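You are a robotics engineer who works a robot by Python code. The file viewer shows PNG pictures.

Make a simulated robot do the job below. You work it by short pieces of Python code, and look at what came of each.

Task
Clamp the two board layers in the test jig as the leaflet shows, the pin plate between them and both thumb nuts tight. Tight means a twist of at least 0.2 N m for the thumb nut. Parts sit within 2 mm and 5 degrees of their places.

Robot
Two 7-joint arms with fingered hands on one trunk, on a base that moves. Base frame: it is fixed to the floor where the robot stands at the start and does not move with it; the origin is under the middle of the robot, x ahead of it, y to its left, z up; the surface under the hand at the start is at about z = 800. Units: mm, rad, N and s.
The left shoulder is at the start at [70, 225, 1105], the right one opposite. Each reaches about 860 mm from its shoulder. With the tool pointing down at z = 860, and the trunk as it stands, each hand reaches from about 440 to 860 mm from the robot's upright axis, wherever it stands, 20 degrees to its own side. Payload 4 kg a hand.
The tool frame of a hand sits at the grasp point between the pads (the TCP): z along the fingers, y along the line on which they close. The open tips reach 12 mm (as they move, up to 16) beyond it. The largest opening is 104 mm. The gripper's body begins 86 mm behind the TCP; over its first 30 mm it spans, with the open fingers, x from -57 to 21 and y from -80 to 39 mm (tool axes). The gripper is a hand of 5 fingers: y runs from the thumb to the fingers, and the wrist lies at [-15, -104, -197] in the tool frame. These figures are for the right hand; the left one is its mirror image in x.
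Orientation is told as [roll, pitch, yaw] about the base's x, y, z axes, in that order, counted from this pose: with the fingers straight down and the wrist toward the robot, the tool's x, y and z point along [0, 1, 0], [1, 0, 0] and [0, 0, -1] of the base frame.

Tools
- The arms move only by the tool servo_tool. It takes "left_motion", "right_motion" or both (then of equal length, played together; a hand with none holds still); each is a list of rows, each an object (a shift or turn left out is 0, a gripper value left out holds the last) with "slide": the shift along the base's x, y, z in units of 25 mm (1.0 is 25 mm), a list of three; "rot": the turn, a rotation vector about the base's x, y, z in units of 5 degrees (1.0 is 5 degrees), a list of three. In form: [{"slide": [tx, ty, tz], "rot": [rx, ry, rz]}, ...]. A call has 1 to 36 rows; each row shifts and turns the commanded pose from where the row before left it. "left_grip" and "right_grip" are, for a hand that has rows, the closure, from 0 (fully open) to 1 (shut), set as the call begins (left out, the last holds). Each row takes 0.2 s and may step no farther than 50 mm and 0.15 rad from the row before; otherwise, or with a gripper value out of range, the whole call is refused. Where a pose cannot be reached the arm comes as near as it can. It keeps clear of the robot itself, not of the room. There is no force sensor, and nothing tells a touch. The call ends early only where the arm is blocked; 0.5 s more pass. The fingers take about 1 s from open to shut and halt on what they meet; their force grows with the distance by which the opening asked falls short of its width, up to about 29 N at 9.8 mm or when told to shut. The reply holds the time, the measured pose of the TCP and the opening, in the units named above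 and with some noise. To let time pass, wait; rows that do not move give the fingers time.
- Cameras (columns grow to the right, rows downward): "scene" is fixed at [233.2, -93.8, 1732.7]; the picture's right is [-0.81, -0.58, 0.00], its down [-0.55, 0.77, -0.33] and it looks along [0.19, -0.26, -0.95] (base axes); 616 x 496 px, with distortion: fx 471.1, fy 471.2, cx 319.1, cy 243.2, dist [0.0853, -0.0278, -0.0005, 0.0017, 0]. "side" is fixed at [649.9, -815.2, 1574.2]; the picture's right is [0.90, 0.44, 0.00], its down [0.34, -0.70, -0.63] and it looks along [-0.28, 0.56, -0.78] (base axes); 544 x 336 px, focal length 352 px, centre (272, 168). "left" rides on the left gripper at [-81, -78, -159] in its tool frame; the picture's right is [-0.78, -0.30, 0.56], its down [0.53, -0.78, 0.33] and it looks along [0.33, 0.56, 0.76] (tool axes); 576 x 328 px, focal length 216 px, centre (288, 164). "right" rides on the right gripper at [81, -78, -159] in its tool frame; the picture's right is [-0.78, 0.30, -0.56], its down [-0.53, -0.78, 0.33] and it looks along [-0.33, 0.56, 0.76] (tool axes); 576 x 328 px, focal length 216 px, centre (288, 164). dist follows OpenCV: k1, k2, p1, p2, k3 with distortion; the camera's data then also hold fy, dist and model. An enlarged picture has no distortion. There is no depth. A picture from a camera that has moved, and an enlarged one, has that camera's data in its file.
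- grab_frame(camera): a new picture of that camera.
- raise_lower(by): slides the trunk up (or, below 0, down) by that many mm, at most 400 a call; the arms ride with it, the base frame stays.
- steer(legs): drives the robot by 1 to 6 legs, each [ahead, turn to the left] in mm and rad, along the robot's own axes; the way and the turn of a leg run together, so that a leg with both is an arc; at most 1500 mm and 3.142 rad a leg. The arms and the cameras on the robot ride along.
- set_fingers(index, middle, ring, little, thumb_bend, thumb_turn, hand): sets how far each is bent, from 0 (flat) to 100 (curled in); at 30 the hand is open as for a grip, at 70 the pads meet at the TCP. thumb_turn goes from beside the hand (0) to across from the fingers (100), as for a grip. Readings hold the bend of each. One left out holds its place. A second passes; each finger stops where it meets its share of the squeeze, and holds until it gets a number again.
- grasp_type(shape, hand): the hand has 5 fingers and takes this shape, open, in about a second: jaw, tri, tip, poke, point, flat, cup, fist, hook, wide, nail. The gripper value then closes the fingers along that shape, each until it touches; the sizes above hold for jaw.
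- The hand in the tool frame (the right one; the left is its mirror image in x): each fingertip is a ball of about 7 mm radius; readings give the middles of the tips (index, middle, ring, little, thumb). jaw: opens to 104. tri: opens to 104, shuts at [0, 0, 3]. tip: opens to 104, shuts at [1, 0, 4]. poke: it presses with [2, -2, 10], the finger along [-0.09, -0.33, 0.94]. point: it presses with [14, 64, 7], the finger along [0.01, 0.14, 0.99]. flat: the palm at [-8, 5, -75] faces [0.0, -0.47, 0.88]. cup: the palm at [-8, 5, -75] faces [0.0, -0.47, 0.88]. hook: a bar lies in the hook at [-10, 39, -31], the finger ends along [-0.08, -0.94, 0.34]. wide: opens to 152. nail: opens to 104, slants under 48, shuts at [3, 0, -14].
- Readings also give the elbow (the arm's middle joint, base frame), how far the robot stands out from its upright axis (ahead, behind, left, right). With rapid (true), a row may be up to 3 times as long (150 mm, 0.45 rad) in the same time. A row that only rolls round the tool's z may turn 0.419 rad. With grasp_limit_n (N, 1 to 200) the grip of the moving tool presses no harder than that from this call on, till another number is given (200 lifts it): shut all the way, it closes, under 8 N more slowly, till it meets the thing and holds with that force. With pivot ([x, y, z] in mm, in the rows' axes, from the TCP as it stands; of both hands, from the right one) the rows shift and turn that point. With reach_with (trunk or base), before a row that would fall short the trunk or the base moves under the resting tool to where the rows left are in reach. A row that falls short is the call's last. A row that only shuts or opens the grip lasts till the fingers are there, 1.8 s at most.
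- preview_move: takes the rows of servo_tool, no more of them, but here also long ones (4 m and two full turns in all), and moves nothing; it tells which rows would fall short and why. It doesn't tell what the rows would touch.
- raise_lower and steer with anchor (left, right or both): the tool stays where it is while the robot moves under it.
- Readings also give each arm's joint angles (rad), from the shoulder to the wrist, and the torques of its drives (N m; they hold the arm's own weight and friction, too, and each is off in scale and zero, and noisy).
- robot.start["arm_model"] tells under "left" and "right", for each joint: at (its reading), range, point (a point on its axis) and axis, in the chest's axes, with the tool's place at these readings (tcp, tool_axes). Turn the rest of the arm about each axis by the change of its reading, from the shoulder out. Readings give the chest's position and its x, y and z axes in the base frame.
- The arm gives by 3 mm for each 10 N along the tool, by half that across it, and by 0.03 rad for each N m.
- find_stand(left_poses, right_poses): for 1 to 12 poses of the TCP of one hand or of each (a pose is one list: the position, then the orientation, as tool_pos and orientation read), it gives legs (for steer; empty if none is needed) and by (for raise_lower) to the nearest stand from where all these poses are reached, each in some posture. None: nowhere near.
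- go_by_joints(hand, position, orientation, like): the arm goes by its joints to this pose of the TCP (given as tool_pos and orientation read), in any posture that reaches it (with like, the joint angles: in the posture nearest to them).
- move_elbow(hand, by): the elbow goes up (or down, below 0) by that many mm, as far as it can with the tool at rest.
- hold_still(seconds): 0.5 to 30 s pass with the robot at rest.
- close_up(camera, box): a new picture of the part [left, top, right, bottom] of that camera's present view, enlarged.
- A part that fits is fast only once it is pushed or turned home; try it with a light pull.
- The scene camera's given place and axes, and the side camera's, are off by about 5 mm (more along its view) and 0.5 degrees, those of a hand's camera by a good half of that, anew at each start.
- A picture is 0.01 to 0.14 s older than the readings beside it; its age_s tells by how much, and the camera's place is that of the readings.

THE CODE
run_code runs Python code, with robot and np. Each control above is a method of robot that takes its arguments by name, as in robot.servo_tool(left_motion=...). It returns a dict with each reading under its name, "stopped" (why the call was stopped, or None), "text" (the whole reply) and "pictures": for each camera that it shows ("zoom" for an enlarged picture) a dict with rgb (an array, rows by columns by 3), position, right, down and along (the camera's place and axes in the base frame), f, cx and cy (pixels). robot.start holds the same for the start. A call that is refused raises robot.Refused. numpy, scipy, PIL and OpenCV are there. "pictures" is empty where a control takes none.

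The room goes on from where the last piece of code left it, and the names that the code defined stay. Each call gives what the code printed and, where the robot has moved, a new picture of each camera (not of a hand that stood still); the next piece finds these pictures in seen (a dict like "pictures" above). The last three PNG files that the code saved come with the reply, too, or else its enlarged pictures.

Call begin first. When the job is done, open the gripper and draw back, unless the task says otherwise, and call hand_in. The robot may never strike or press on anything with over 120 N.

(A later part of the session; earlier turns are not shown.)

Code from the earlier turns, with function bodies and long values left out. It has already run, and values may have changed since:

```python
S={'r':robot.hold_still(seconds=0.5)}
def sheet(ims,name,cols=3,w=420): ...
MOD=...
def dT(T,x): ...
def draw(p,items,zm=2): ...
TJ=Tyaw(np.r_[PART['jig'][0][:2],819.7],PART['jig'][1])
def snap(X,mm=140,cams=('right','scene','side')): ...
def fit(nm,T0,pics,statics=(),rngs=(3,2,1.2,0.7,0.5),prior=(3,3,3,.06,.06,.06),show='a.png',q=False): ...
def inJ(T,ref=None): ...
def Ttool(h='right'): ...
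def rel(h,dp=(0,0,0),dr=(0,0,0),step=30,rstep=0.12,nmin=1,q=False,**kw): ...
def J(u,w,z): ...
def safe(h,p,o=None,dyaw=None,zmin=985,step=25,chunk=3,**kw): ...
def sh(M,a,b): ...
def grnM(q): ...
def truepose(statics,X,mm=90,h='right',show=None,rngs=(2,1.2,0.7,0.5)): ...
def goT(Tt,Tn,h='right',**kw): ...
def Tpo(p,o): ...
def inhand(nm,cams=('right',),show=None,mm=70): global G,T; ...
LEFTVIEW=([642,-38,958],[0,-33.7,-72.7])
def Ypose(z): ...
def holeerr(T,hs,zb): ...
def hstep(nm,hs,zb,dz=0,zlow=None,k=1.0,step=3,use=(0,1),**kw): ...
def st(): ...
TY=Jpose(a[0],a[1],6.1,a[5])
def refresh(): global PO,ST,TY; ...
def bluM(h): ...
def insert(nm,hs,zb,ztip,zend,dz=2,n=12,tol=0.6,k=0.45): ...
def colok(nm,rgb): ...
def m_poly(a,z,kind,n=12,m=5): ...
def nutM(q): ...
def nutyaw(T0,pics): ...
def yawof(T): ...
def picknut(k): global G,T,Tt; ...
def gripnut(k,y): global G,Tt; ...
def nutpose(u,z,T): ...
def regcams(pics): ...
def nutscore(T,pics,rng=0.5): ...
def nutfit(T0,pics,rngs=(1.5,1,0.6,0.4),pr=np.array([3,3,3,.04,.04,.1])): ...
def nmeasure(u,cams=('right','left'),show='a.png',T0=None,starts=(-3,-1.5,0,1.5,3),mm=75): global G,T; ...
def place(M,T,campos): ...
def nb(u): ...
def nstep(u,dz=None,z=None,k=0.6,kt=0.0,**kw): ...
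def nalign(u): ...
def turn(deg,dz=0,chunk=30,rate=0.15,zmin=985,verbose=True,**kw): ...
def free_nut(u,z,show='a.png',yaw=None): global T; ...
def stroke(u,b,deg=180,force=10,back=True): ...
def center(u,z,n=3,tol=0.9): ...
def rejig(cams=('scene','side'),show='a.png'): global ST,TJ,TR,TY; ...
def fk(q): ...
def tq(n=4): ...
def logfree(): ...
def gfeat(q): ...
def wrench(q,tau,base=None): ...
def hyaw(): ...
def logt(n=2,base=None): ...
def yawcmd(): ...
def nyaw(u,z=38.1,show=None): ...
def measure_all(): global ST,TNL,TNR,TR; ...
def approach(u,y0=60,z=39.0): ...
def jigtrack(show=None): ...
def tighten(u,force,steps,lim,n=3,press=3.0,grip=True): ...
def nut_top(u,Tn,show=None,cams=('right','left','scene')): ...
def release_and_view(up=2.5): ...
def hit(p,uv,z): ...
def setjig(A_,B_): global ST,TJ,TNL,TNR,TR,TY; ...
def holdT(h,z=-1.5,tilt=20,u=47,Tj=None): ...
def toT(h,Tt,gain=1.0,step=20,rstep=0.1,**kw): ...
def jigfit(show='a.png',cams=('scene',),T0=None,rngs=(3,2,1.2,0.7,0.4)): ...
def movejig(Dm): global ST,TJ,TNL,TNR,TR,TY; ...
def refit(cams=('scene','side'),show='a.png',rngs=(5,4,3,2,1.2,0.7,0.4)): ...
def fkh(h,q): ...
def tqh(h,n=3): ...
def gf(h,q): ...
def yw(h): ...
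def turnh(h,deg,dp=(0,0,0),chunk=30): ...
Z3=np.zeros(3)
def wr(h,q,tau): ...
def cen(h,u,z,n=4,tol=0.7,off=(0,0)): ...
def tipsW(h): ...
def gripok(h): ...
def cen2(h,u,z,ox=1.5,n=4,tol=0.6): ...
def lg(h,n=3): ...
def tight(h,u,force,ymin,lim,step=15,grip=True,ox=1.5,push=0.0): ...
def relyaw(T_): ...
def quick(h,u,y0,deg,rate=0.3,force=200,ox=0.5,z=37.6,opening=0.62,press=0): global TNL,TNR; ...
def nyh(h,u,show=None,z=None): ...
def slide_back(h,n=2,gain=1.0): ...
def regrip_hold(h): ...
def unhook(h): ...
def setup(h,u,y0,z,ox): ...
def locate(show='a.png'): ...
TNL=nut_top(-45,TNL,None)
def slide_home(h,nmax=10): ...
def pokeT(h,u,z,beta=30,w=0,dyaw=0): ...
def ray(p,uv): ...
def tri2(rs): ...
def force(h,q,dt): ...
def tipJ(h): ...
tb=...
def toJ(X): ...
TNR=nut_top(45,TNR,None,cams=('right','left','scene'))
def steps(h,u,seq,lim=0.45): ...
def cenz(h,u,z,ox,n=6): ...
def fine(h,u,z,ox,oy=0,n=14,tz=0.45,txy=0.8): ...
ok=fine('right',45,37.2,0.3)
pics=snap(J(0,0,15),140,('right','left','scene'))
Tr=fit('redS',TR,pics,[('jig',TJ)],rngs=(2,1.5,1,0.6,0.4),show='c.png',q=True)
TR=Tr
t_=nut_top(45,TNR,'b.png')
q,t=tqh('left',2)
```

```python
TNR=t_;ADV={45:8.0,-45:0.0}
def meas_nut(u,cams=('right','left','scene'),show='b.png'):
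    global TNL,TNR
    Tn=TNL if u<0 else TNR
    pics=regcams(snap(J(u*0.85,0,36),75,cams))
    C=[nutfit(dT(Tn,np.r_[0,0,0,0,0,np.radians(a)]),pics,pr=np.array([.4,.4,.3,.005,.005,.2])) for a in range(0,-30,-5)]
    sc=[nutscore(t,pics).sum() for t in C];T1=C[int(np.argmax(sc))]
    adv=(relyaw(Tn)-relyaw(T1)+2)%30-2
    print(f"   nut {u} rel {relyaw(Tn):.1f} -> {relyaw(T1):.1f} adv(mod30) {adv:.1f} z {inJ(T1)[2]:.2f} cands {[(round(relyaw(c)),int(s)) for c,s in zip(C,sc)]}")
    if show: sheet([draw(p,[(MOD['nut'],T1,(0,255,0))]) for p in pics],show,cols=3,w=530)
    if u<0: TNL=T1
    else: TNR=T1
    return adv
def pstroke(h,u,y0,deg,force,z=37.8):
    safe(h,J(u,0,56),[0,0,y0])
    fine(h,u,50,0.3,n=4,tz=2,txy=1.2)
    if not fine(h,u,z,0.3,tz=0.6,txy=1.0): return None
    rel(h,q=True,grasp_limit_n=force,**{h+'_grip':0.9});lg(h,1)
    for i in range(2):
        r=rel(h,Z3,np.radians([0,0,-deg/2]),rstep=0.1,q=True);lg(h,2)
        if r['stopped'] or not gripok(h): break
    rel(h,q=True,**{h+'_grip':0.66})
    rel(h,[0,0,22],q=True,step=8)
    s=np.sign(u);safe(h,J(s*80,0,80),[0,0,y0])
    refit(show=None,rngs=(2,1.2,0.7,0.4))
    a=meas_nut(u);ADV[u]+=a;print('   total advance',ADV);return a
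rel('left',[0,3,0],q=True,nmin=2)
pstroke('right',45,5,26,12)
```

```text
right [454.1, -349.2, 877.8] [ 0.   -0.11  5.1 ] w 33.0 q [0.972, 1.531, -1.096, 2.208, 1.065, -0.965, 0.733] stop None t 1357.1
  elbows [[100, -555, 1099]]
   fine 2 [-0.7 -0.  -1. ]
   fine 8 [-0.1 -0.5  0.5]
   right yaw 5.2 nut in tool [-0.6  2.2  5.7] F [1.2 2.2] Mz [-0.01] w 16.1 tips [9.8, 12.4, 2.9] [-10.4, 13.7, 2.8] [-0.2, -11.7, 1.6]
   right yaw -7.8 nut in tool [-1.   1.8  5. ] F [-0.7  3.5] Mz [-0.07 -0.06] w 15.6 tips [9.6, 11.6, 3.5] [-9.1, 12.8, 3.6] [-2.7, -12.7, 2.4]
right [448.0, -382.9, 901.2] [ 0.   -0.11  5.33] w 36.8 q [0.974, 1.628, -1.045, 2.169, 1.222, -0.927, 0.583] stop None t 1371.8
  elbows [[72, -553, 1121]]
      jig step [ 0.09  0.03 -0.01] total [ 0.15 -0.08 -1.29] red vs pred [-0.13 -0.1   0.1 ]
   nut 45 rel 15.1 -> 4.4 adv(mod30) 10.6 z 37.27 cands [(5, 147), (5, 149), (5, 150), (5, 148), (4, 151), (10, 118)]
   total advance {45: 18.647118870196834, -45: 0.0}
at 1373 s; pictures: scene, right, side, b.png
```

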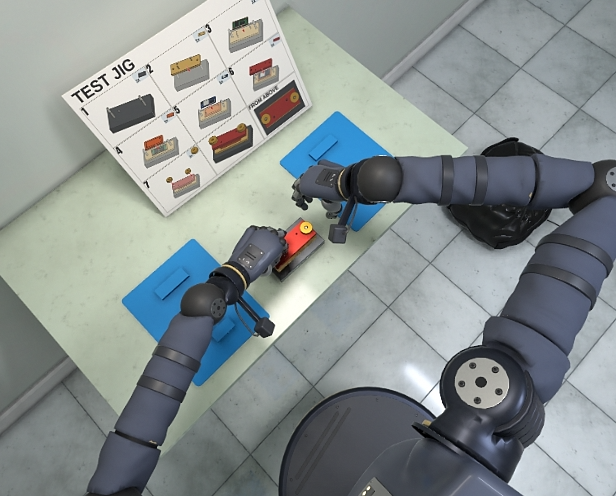

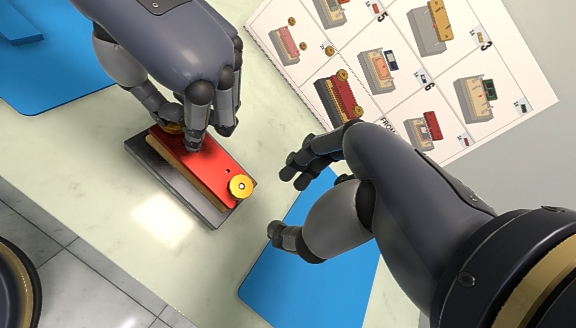

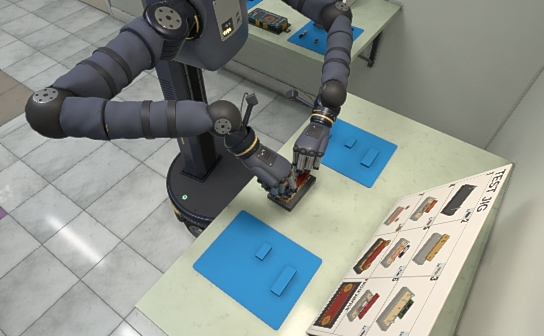

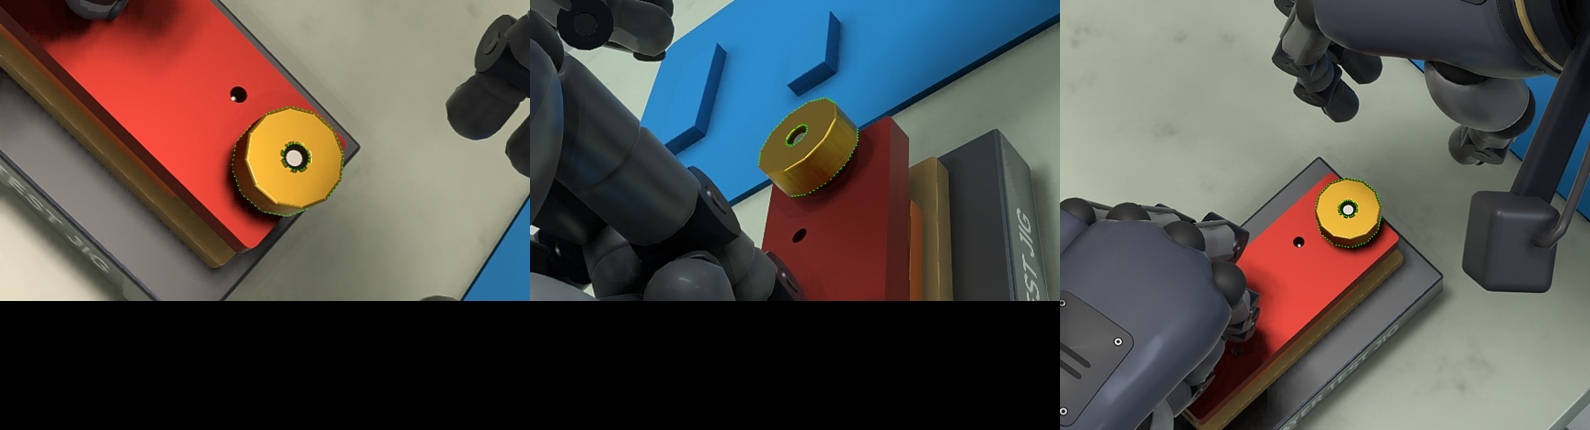

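```python
def gripok(h):
    f=np.array(S['r'][h+'_fingertips'])
    return abs(f[0,0]-f[1,0])<26 and min(f[0,1],f[1,1])>7 and f[4,1]<-9 and abs(f[4,0])<10
for i in range(3):
    a=pstroke('right',45,6,28,10,z=37.4)
    if a is None or a<8 or ADV[45]>80: break
q,t=tqh('left',2);print('press',force('left',q,t-tb).round(1),tipJ('left').round(1))
```

```text
right [455.7, -351.7, 872.9] [0.06 0.23 5.96] w 36.8 q [0.937, 1.527, -1.07, 2.19, 1.08, -0.953, 0.702] stop None t 1374.4
  elbows [[100, -551, 1096]]
   fine 1 [ 0.7  0.4 -1.3]
   fine 4 [0.3 0.5 0.5]
   right yaw 5.8 nut in tool [1.7 1.8 6.5] F [2.5 0.3] Mz [0.1] w 13.9 tips [9.6, 12.5, 4.4] [-9.0, 11.8, 4.1] [1.2, -13.9, 2.4]
   right yaw -8.4 nut in tool [ 0.4 -1.5 13.4] F [  2.5 -12.5] Mz [0.09 0.04] w 9.1 tips [8.8, 9.0, 3.1] [-9.4, 12.0, 4.0] [0.9, -13.5, 3.5]
   right yaw -22.0 nut in tool [-2.2 -1.7 13.3] F [  0.2 -11.2] Mz [0.02 0.  ] w 9.1 tips [7.9, 8.6, 3.3] [-8.8, 12.0, 3.9] [-0.4, -11.9, 3.0]
right [448.8, -383.5, 900.4] [-0.11 -0.06  5.9 ] w 34.9 q [1.005, 1.627, -1.084, 2.164, 1.223, -0.92, 0.567] stop None t 1389.8
  elbows [[97, -555, 1101], [75, -557, 1120]]
      jig step [0.07 0.02 0.  ] total [ 0.23 -0.06 -1.29] red vs pred [-0.11 -0.12  0.1 ]
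   nut 45 rel 4.4 -> 5.8 adv(mod30) -1.4 z 37.28 cands [(6, 149), (6, 148), (6, 148), (6, 145), (6, 145), (6, 146)]
   total advance {45: 17.225835640343803, -45: 0.0}
press [  0.   -7.4 -34.6] [-15.7  -2.3  29.4]
at 1393 s; pictures: scene, side, b.png
```

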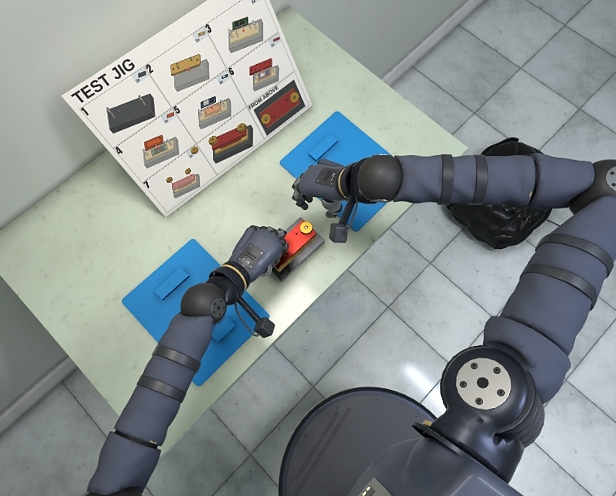

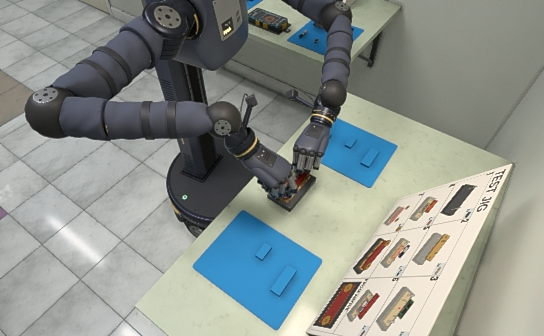

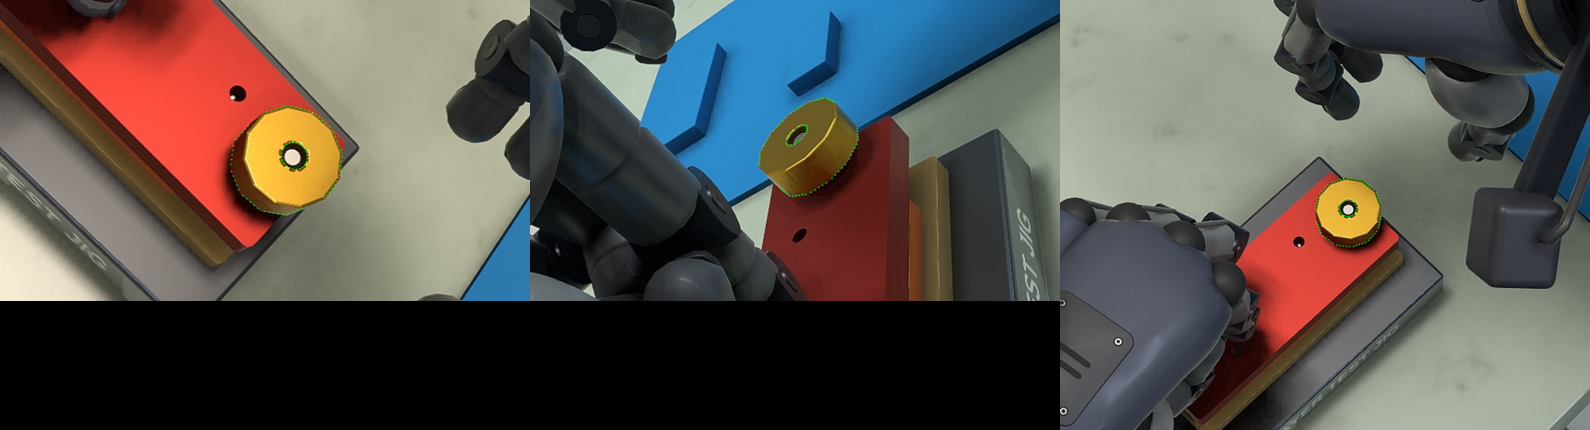

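```python
for i in range(3):
    rel('left',[0,0.8,9],q=True,step=3);q,t=tqh('left',2);print('press',force('left',q,t-tb).round(1),tipJ('left').round(1))
rel('left',[0,0,25],q=True,step=8)
Tt=pokeT('left',-95,70,beta=24,dyaw=10);safe('left',Tt[:3,3],Tt[:3,:3])
refit(show=None)
pics=snap(J(0,0,15),140,('right','left','scene'))
Tr=fit('redS',TR,pics,[('jig',TJ)],rngs=(2,1.5,1,0.6,0.4),show='c.png',q=True);print('red',inJ(Tr));TR=Tr
ST=[('jig',TJ),('redS',TR),('yelB',TY)]
meas_nut(45);meas_nut(-45,show='a.png')
```

```text
press [  0.3  -3.7 -24.3] [-17.6  -1.7  29.7]
press [  0.4  -1.3 -11. ] [-17.7  -2.2  29.4]
press [-0.1 -0.5 -0.2] [-19.   -2.3  32.7]
left [481.7, -210.8, 892.6] [ -0.06 -24.24 -90.87] w 0.0 q [1.375, 0.159, -1.548, 1.44, 1.909, -0.55, -0.611] stop None t 1403.1
  elbows [[395, 221, 1046], [392, 256, 1041]]
      jig step [ 0.01 -0.03  0.05] total [ 0.24 -0.09 -1.24] red vs pred [-0.23 -0.14  0.05]
red [ 0.713  0.579 23.448 -0.45   0.204  0.034]
   nut 45 rel 5.8 -> 4.8 adv(mod30) 1.0 z 37.23 cands [(5, 151), (5, 151), (5, 150), (3, 138), (5, 150), (5, 151)]
   nut -45 rel 19.8 -> 29.1 adv(mod30) 20.8 z 37.71 cands [(29, 142), (22, 108), (29, 142), (29, 143), (29, 143), (29, 144)]
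at 1403 s; pictures: scene, right, left, side, c.png, b.png, a.png
```

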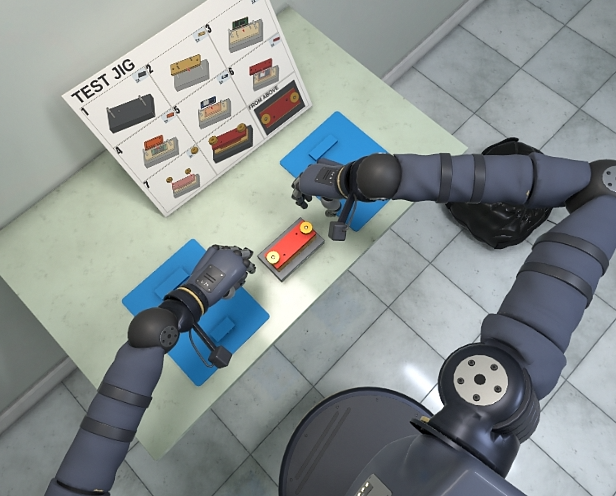

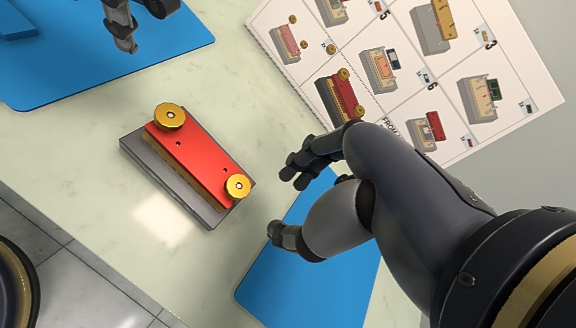

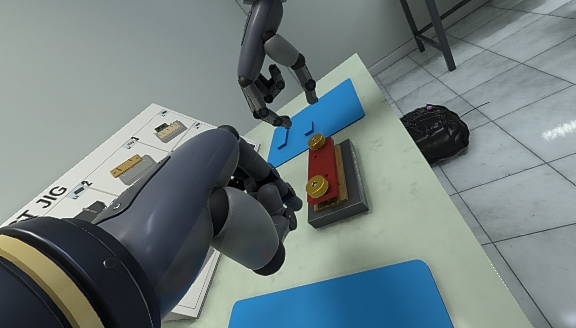

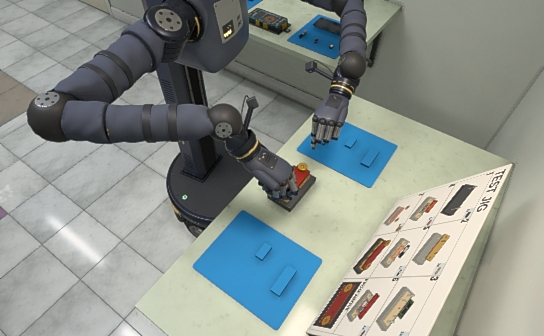

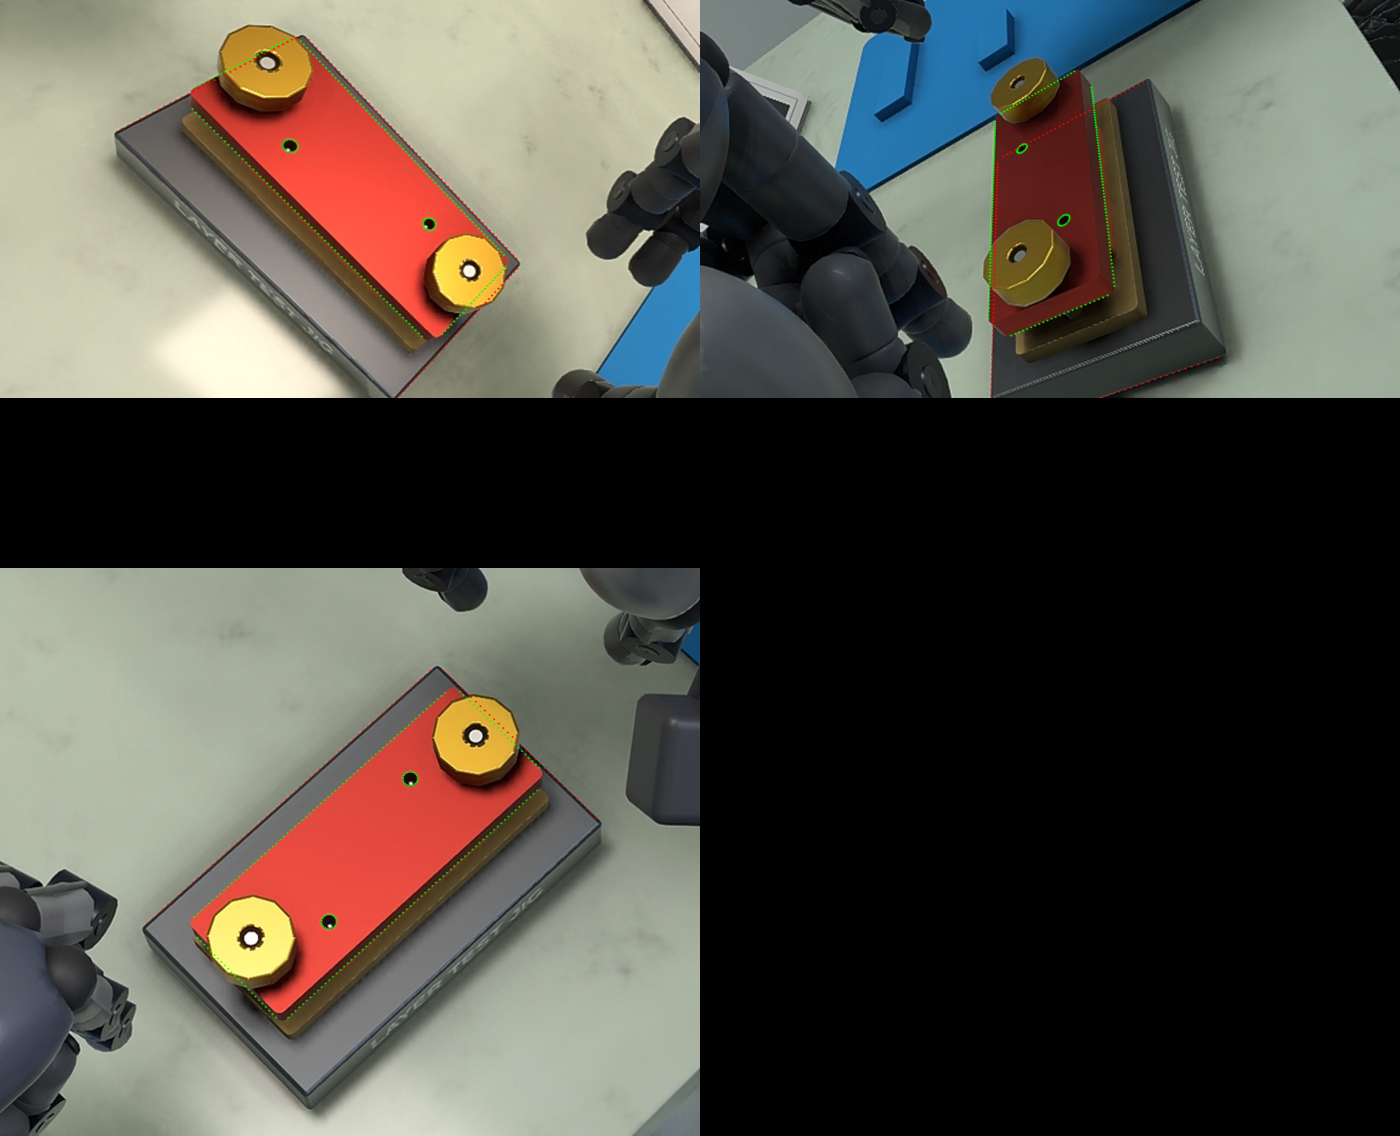

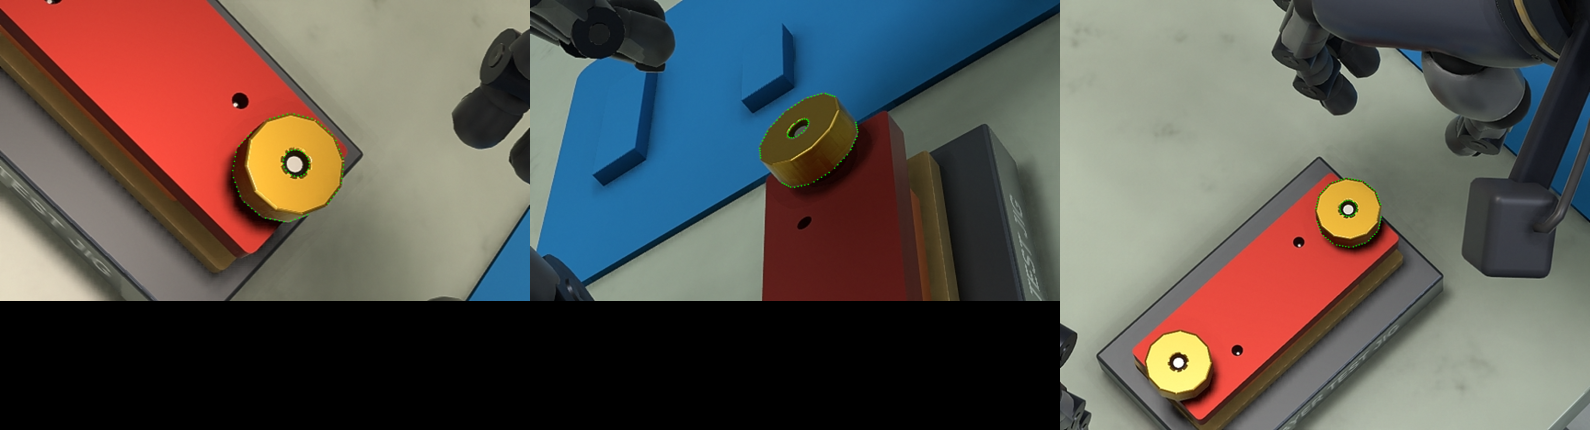

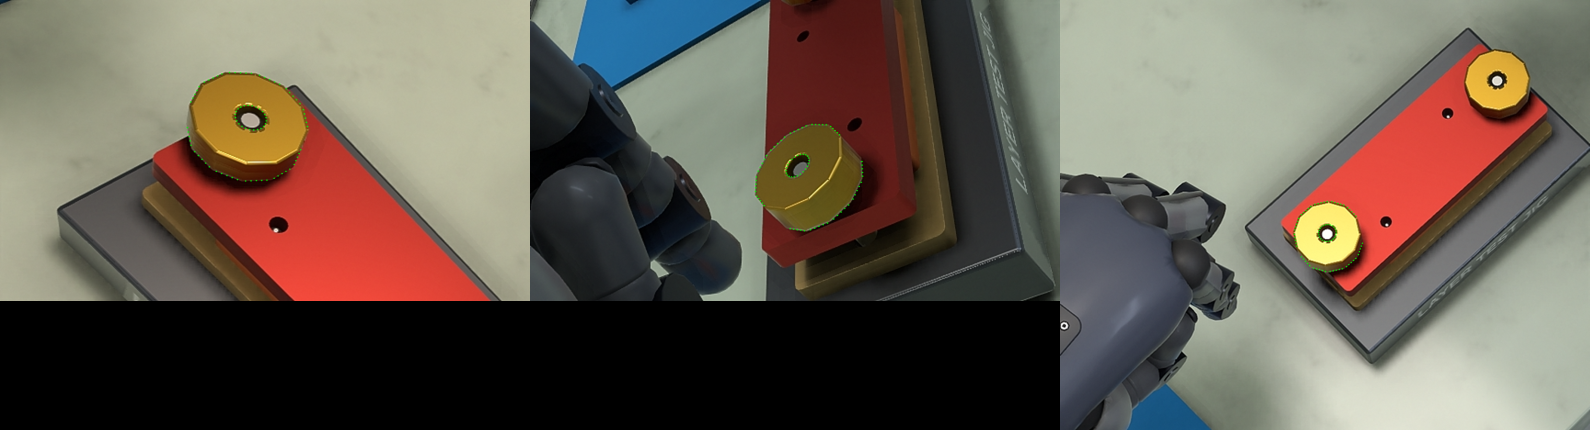

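```python
S['r']=robot.grasp_type(shape='fist',hand='left')
ok=safe('left',[540,-120,990],[0,-28,-78])
if ok: ok=safe('left',*LEFTVIEW)
safe('right',J(85,0,110),[0,0,-5])
measure_all()
print(relyaw(TNR),relyaw(TNL))
```

```text
left [539.7, -118.0, 987.7] [ -0.23 -27.85 -77.86] w 0.0 q [1.555, 0.428, -1.527, 1.607, 1.901, -0.508, -0.377] stop None t 1406.8
  elbows [[388, 306, 1076], [381, 344, 1104]]
left [641.6, -40.2, 957.9] [  0.57 -33.46 -73.17] w 0.0 q [1.325, 0.469, -1.285, 1.302, 2.121, -0.648, -0.874] stop None t 1409.2
  elbows [[372, 354, 1064], [362, 355, 1036]]
right [444.8, -385.9, 932.8] [ 0.06  0.4  -4.81] w 34.9 q [1.075, 1.614, -0.995, 2.225, 1.199, -1.145, 0.787] stop None t 1410.9
  elbows [[76, -555, 1112]]
 fit scene:78/81(0.03) side:130/142(0.03)
 sd [0.025 0.038 0.01  0.027 0.028 0.037] cam shifts []
jig moved [-0.005 -0.026 -0.001 -0.002 -0.006 -0.005] total [ 0.232 -0.113 -0.093 -0.052  0.015 -1.249]
red [ 0.589  0.512 23.584 -0.343 -0.052 -0.014]
red [ 0.659  0.642 23.207 -0.041 -0.034 -0.054]
  free nut bottom [ 0.061 -0.059 23.264] tilt [0.406 0.198] yaw mod30 24.0 score [63. 61.]
  free nut bottom [ 0.125 -0.065 23.371] tilt [-0.432  0.389] yaw mod30 17.6 score [55. 54.]
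4.712441104762519 28.36863456651475
at 1411 s; pictures: scene, right, left, side, b.png
```

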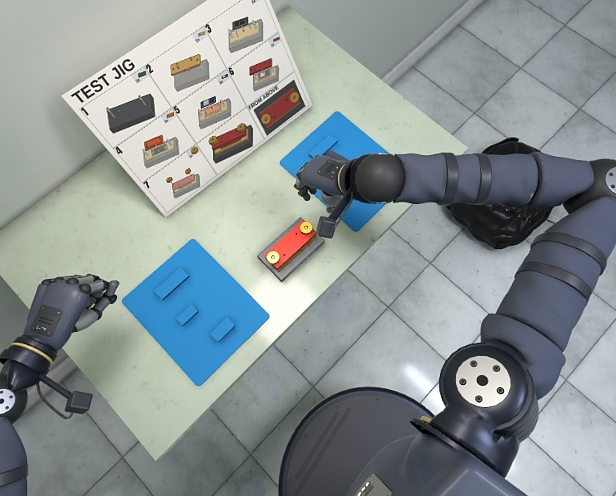

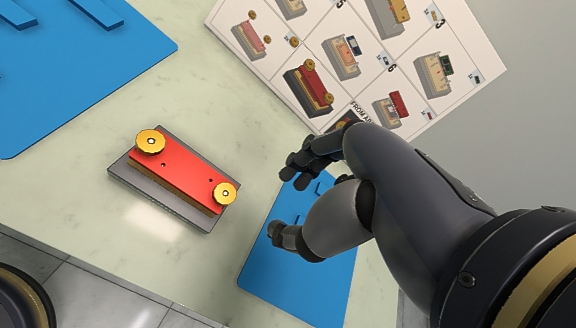

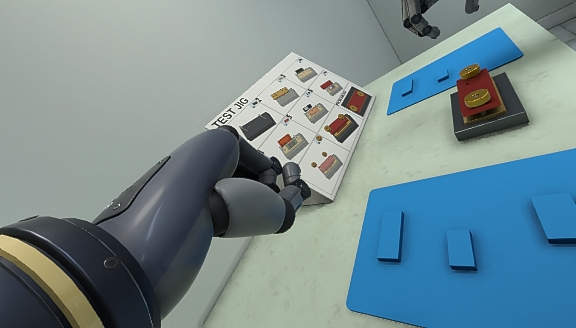

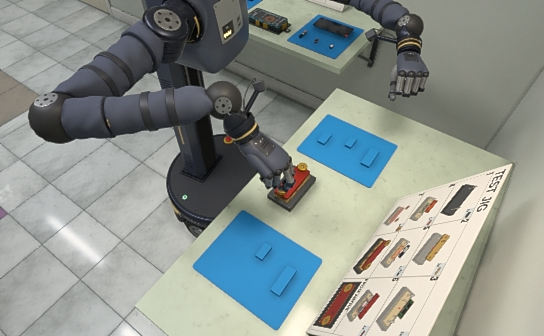

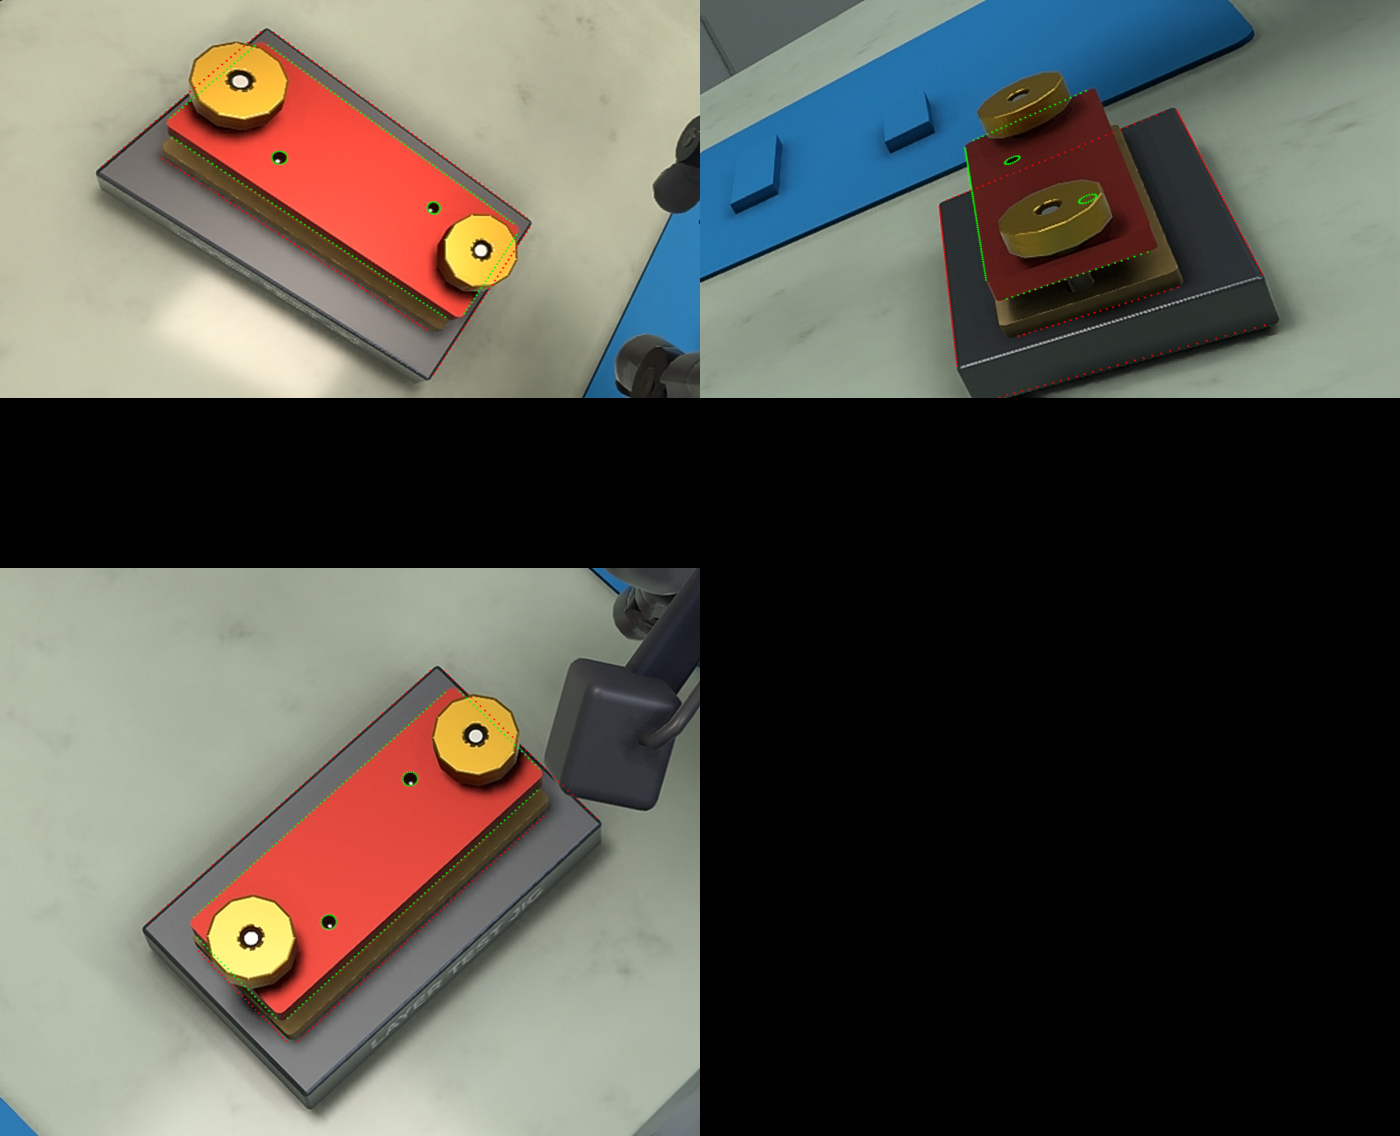

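```python
def test(h,u,y0,force=27,z=37.6,ox=0.6,lagmax=20.5,lim=0.3,maxturn=70,g=1.0):
    Tn=TNL if u<0 else TNR
    safe(h,J(u,0,68),dyaw=0);safe(h,J(u,0,60),[0,0,y0])
    rel(h,q=True,**{h+'_grip':0.66})
    fine(h,u,50,ox,n=4,tz=2,txy=1.2)
    fine(h,u,z,ox,tz=0.6,txy=0.9)
    w0=lg(h,4)
    rel(h,q=True,grasp_limit_n=force,**{h+'_grip':g});lg(h,2)
    yn=yawof(Tn);yh0=yw(h);lag0=(yn-yh0+15)%30-15;adv=0;print('   lag0',round(lag0,1));lag=lag0
    while yh0-yw(h)<maxturn:
        a=7 if lag<10 else 3.5
        r=rel(h,Z3,np.radians([0,0,-a]),rstep=0.1,q=True);w=lg(h,4)
        d=refit(show=None,rngs=(2,1.2,0.7,0.4));y=nyh(h,u,'b.png')
        dy=((yn-adv)-y+8)%30-8;adv+=dy;lag=lag0+(yh0-yw(h))-adv
        print(f'   => Mz {w[2]-w0[2]:.3f} nut advance {adv:.1f} lag {lag:.1f}')
        if r['stopped'] or not gripok(h) or lag>lagmax or abs(w[2])>lim or abs(d[5])>0.8 or inJ(Ttool(h))[2]>41: break
    return adv
test('right',-45,-12)
```

```text
right [470.9, -259.0, 887.2] [-0.11  0.46 -4.87] w 34.9 q [1.038, 1.175, -1.044, 2.293, 0.862, -1.447, 1.133] stop None t 1413.1
  elbows [[133, -549, 1079], [197, -523, 1041]]
right [472.4, -262.7, 880.3] [  0.    -0.34 -12.2 ] w 34.9 q [1.021, 1.147, -1.054, 2.299, 0.789, -1.525, 1.262] stop None t 1413.9
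  elbows [[206, -514, 1034]]
   fine 3 [-1.   1.3 -0.7]
   fine 8 [ 0.2 -0.6  0.3]
   right yaw -12.1 nut in tool [-1.2  0.2  3.9] F [0.  0.2] Mz [ 0.   -0.    0.01  0.01] w 34.9 tips [8.7, 25.1, 3.3] [-9.7, 23.9, 4.0] [0.0, -24.7, 3.3]
   right yaw -12.0 nut in tool [-1.2 -0.8  3.7] F [-1.5 -1.3] Mz [ 0.02 -0.07] w 14.3 tips [7.6, 13.4, 3.6] [-6.2, 15.9, 3.8] [0.6, -15.9, 2.7]
   lag0 -0.3
   right yaw -18.9 nut in tool [-0.7  0.7  3.3] F [-1.  -1.6] Mz [-0.11 -0.13 -0.05 -0.1 ] w 13.4 tips [8.7, 13.3, 4.0] [-4.0, 16.2, 4.2] [0.1, -15.3, 3.3]
      jig step [ 0.    0.03 -0.03] total [ 0.24 -0.08 -1.28] red vs pred [-0.22 -0.4   0.1 ]
      nut rel 0.6 (stored 28.4) minus hand 8.7 cands [(28, 73), (27, 71), (20, 68), (14, 67), (4, 67), (1, 73)]
   => Mz -0.103 nut advance -2.2 lag 8.7
   right yaw -25.7 nut in tool [0.4 2.  3.2] F [ 2.5 -0.8] Mz [-0.2  -0.25 -0.17 -0.2 ] w 12.7 tips [11.0, 14.0, 4.0] [-8.7, 14.9, 3.7] [0.4, -15.2, 1.9]
      jig step [-0.01 -0.   -0.01] total [ 0.23 -0.08 -1.29] red vs pred [-0.23 -0.39  0.09]
      nut rel 27.8 (stored 28.4) minus hand 12.7 cands [(28, 96), (27, 94), (24, 87), (14, 75), (3, 80), (28, 93)]
   => Mz -0.209 nut advance 0.6 lag 12.7
   right yaw -29.1 nut in tool [0.2 0.1 5.1] F [0.8 1.7] Mz [-0.32 -0.24 -0.27 -0.28] w 12.3 tips [10.1, 13.2, 3.5] [-11.6, 13.9, 4.6] [1.7, -15.7, 1.7]
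      jig step [-0. -0. -0.] total [ 0.22 -0.08 -1.29] red vs pred [-0.2  -0.38  0.08]
      nut rel 23.2 (stored 28.4) minus hand 11.5 cands [(26, 47), (25, 47), (23, 48), (16, 43), (8, 41), (29, 45)]
   => Mz -0.279 nut advance 5.3 lag 11.5
   right yaw -32.9 nut in tool [1.2 1.6 3. ] F [0.2 1.8] Mz [-0.2  -0.2  -0.15 -0.16] w 12.7 tips [12.4, 12.5, 4.2] [-9.1, 14.0, 3.4] [1.7, -15.7, 1.7]
      jig step [-0.    0.01 -0.01] total [ 0.22 -0.08 -1.3 ] red vs pred [-0.19 -0.38  0.08]
      nut rel 22.0 (stored 28.4) minus hand 14.1 cands [(22, 92), (22, 93), (22, 93), (20, 91), (10, 73), (28, 77)]
   => Mz -0.182 nut advance 6.5 lag 14.1
   right yaw -35.8 nut in tool [-3.   1.   4.8] F [-3.4  1.8] Mz [-0.11 -0.22 -0.29 -0.22] w 13.3 tips [7.0, 14.5, 4.9] [-10.9, 13.7, 5.0] [0.1, -16.4, 1.9]
      jig step [ 0.23  0.   -0.34] total [ 0.46 -0.08 -1.64] red vs pred [-0.18 -0.39  0.1 ]
      nut rel 19.4 (stored 28.4) minus hand 14.1 cands [(21, 89), (19, 92), (19, 91), (18, 90), (17, 88), (4, 72)]
   => Mz -0.213 nut advance 9.4 lag 14.1
   right yaw -40.0 nut in tool [-0.5 -0.6  4.2] F [-2.7  0.7] Mz [-0.32 -0.26 -0.09 -0.05] w 12.6 tips [12.2, 11.8, 3.9] [-11.3, 14.7, 3.9] [1.3, -16.3, 2.2]
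      jig step [ 0.28 -0.17 -0.18] total [ 0.73 -0.26 -1.82] red vs pred [-0.2  -0.38  0.05]
      nut rel 16.0 (stored 28.4) minus hand 14.7 cands [(26, 75), (18, 85), (16, 88), (15, 88), (13, 83), (6, 76)]
   => Mz -0.184 nut advance 13.0 lag 14.7
   right yaw -43.6 nut in tool [-0.9 -0.   4.2] F [-1.8 -0.8] Mz [-0.19 -0.13 -0.08 -0.1 ] w 11.1 tips [11.0, 11.2, 3.9] [-8.6, 14.5, 3.7] [-0.4, -16.0, 2.4]
      jig step [ 0.03 -0.   -0.01] total [ 0.76 -0.26 -1.82] red vs pred [-0.22 -0.4   0.03]
      nut rel 15.0 (stored 28.4) minus hand -12.7 cands [(24, 75), (17, 82), (16, 83), (15, 89), (14, 85), (7, 73)]
   => Mz -0.128 nut advance 13.9 lag 17.3
   right yaw -46.6 nut in tool [-1.1  0.3  4. ] F [-2.2 -0.3] Mz [-0.08 -0.21 -0.22 -0.18] w 11.8 tips [11.0, 11.2, 3.9] [-7.7, 14.7, 3.9] [-0.4, -16.0, 2.4]
      jig step [-0. -0. -0.] total [ 0.76 -0.26 -1.82] red vs pred [-0.23 -0.39  0.02]
      nut rel 15.2 (stored 28.4) minus hand -9.5 cands [(26, 75), (19, 75), (15, 85), (14, 81), (12, 79), (7, 74)]
   => Mz -0.176 nut advance 13.7 lag 20.5
at 1444 s; pictures: scene, right, side, b.png
```

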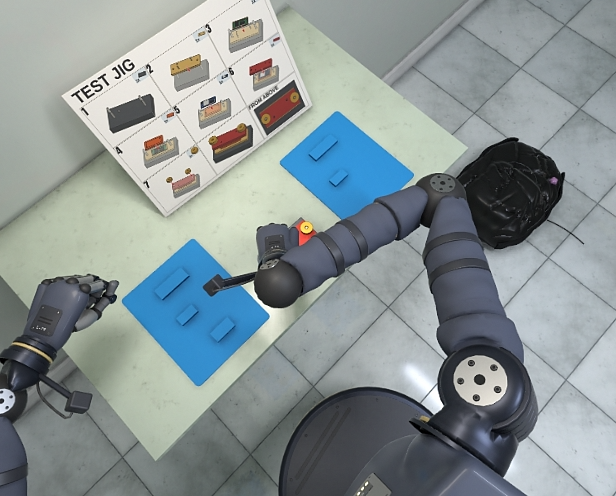

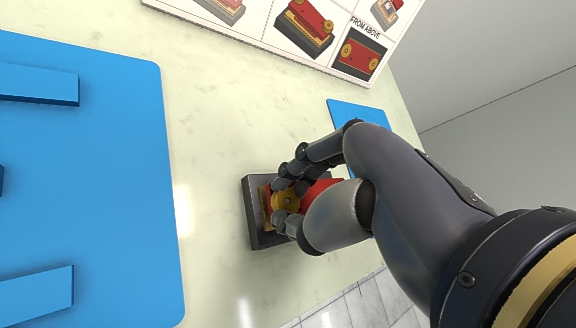

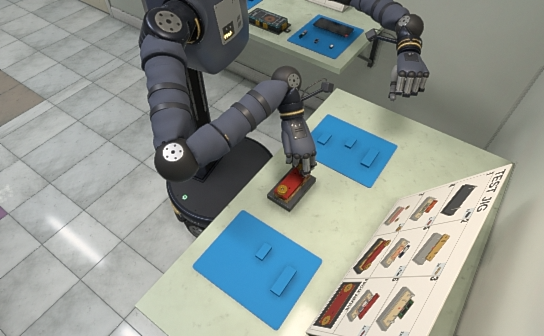

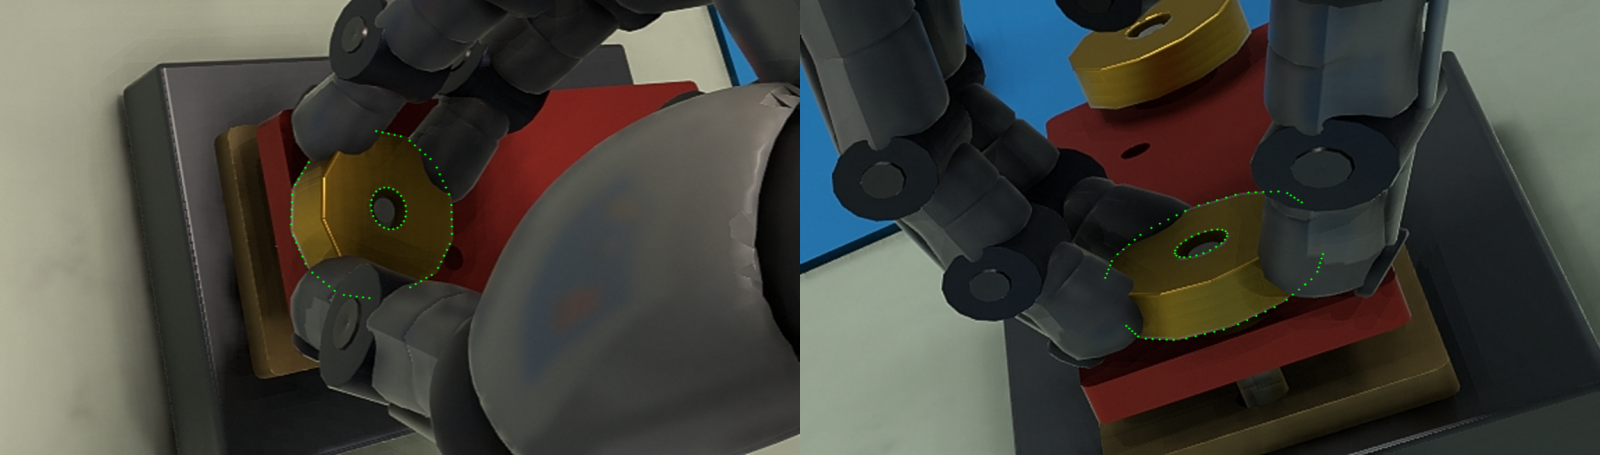

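```python
def letgo(h,u):
    rel(h,q=True,**{h+'_grip':0.64});w=lg(h,2)
    rel(h,[0,0,28],q=True,step=8)
    safe(h,J(u+45,0,95),[0,0,-5])
    refit(show=None,rngs=(3,2,1.2,0.7,0.4));return meas_nut(u,cams=('right','left'))
def test(h,u,y0,force=29,z=37.4,ox=0.6,lagmax=17,lim=0.45,maxturn=55,g=1.0):
    Tn=TNL if u<0 else TNR
    safe(h,J(u,0,68),dyaw=0);safe(h,J(u,0,60),[0,0,y0])
    fine(h,u,50,ox,n=4,tz=2,txy=1.2)
    if not fine(h,u,z,ox,tz=0.6,txy=0.9,n=18): return None
    w0=lg(h,3)
    rel(h,q=True,grasp_limit_n=force,**{h+'_grip':g});lg(h,2)
    yn=yawof(Tn);yh0=yw(h);lag0=(yn-yh0+15)%30-15;adv=0;print('   lag0',round(lag0,1));lag=lag0
    while yh0-yw(h)<maxturn:
        a=6 if lag<8 else 3
        r=rel(h,Z3,np.radians([0,0,-a]),rstep=0.1,q=True);w=lg(h,5)
        d=refit(show=None,rngs=(2,1.2,0.7,0.4));y=nyh(h,u,'b.png')
        dy=((yn-adv)-y+10)%30-10;adv+=np.clip(dy,-1,a+2);lag=lag0+(yh0-yw(h))-adv
        print(f'   => Mz {w[2]-w0[2]:.3f} nut advance {adv:.1f} lag {lag:.1f}')
        T_=Ttool(h);n=T_[:3,:3].T@(J(u,0,33.5)-T_[:3,3])
        if r['stopped'] or not gripok(h) or lag>lagmax or abs(w[2])>lim or abs(d[5])>0.8 or n[2]>7 or n[0]>2.5: break
    return adv
letgo('right',-45)
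y=yawof(TNL)%30;y0=y-30-2 if y>5 else y-2;print(y,y0)
test('right',-45,y0)
letgo('right',-45)
```

```text
right yaw -46.9 nut in tool [1.1 1.2 3.9] F [0.  0.1] Mz [-0.    0.03] w 39.2 tips [8.4, 26.1, 3.4] [-8.0, 25.9, 4.1] [0.9, -27.5, 3.2]
right [461.5, -305.5, 913.2] [-0.11  0.46 -5.21] w 39.2 q [1.264, 1.365, -1.211, 2.293, 1.014, -1.321, 1.056] stop None t 1451.1
  elbows [[234, -505, 1058], [194, -525, 1074], [153, -541, 1090]]
      jig step [0.02 0.   0.02] total [ 0.79 -0.26 -1.8 ] red vs pred [-0.19 -0.29 -0.06]
   nut -45 rel 28.4 -> 14.1 adv(mod30) 14.3 z 37.32 cands [(19, 92), (15, 110), (14, 112), (14, 111), (14, 113), (14, 110)]
2.8270048689814615 0.8270048689814615
right [471.9, -260.3, 889.0] [-0.11  0.46 -5.44] w 39.2 q [1.264, 1.21, -1.293, 2.29, 0.892, -1.381, 1.196] stop None t 1452.2
  elbows [[200, -526, 1069]]
right [470.3, -263.1, 880.2] [-0.17 -0.17  1.03] w 39.2 q [1.234, 1.257, -1.302, 2.286, 0.894, -1.26, 1.077] stop None t 1452.9
  elbows [[187, -535, 1068]]
   fine 3 [-0.   1.1 -0.2]
   fine 10 [-0.2 -0.1  0.2]
   right yaw 1.0 nut in tool [-0.7 -0.2  3.7] F [-0.   0.1] Mz [-0.05  0.    0.02] w 39.2 tips [8.4, 26.1, 3.4] [-8.0, 25.9, 4.1] [0.9, -27.5, 3.2]
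   right yaw 1.1 nut in tool [0.8 0.9 2.7] F [1.1 1.5] Mz [-0.01  0.03] w 13.7 tips [9.7, 14.2, 2.9] [-5.9, 15.1, 3.6] [0.5, -16.3, 2.6]
   lag0 1.7
   right yaw -4.7 nut in tool [-0.5  0.3  3.7] F [-0.2  3. ] Mz [-0.03 -0.06 -0.1  -0.07 -0.15] w 13.4 tips [8.2, 15.1, 4.5] [-11.4, 13.3, 2.9] [-1.2, -15.6, 3.1]
      jig step [-0.03  0.1  -0.22] total [ 0.76 -0.17 -2.02] red vs pred [-0.25 -0.4   0.02]
      nut rel 9.6 (stored 14.1) minus hand 2.8 cands [(14, 45), (10, 42), (10, 49), (2, 47), (21, 46), (16, 47)]
   => Mz -0.073 nut advance 4.7 lag 2.8
   right yaw -10.4 nut in tool [-0.7  1.5  3.5] F [-2.1  2.3] Mz [-0.2  -0.17 -0.19 -0.17 -0.22] w 13.5 tips [5.9, 14.0, 4.2] [-11.1, 13.8, 3.9] [-3.2, -15.8, 3.7]
      jig step [ 0.01  0.01 -0.01] total [ 0.77 -0.16 -2.03] red vs pred [-0.25 -0.4   0.04]
      nut rel 13.6 (stored 14.1) minus hand 12.5 cands [(14, 70), (13, 69), (10, 63), (29, 57), (21, 55), (15, 65)]
   => Mz -0.181 nut advance 3.7 lag 9.6
   right yaw -13.6 nut in tool [1.8 0.3 2.8] F [2.6 0.3] Mz [-0.21 -0.15 -0.15 -0.19 -0.12] w 13.8 tips [8.9, 14.9, 4.1] [-8.6, 13.9, 3.8] [-1.8, -16.1, 2.9]
      jig step [ 0.09  0.12 -0.39] total [ 0.86 -0.04 -2.42] red vs pred [-0.26 -0.39  0.06]
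      nut rel 12.8 (stored 14.1) minus hand 14.6 cands [(14, 65), (13, 65), (10, 61), (28, 58), (21, 59), (15, 64)]
   => Mz -0.156 nut advance 2.7 lag 13.8
   right yaw -16.0 nut in tool [ 1.2 -0.3  4.6] F [3.3 0.4] Mz [-0.23 -0.24 -0.25 -0.24 -0.15] w 14.0 tips [7.9, 14.0, 2.7] [-9.0, 15.1, 3.6] [9.1, -14.2, 2.3]
      jig step [-0.04  0.01 -0.01] total [ 0.83 -0.03 -2.44] red vs pred [-0.21 -0.41  0.08]
      nut rel 12.9 (stored 14.1) minus hand -13.0 cands [(14, 103), (13, 105), (10, 97), (29, 79), (19, 89), (15, 97)]
   => Mz -0.213 nut advance 1.8 lag 17.0
   right yaw -16.9 nut in tool [0.1 1.6 3.8] F [0.8 2.4] Mz [-0.   -0.05] w 39.2 tips [8.4, 26.1, 3.9] [-10.0, 25.3, 3.7] [0.6, -29.2, 3.5]
right [462.3, -306.5, 915.1] [ 0.17 -0.11 -5.16] w 36.6 q [1.243, 1.368, -1.189, 2.293, 1.012, -1.312, 1.051] stop None t 1480.6
  elbows [[149, -543, 1083]]
      jig step [-0.36  0.2   0.03] total [ 0.47  0.19 -2.41] red vs pred [-0.33 -0.4  -0.41]
   nut -45 rel 14.1 -> 22.9 adv(mod30) 21.2 z 37.34 cands [(20, 6), (6, 10), (4, 9), (23, 10), (23, 12), (22, 8)]
at 1481 s; pictures: scene, right, side, b.png
```

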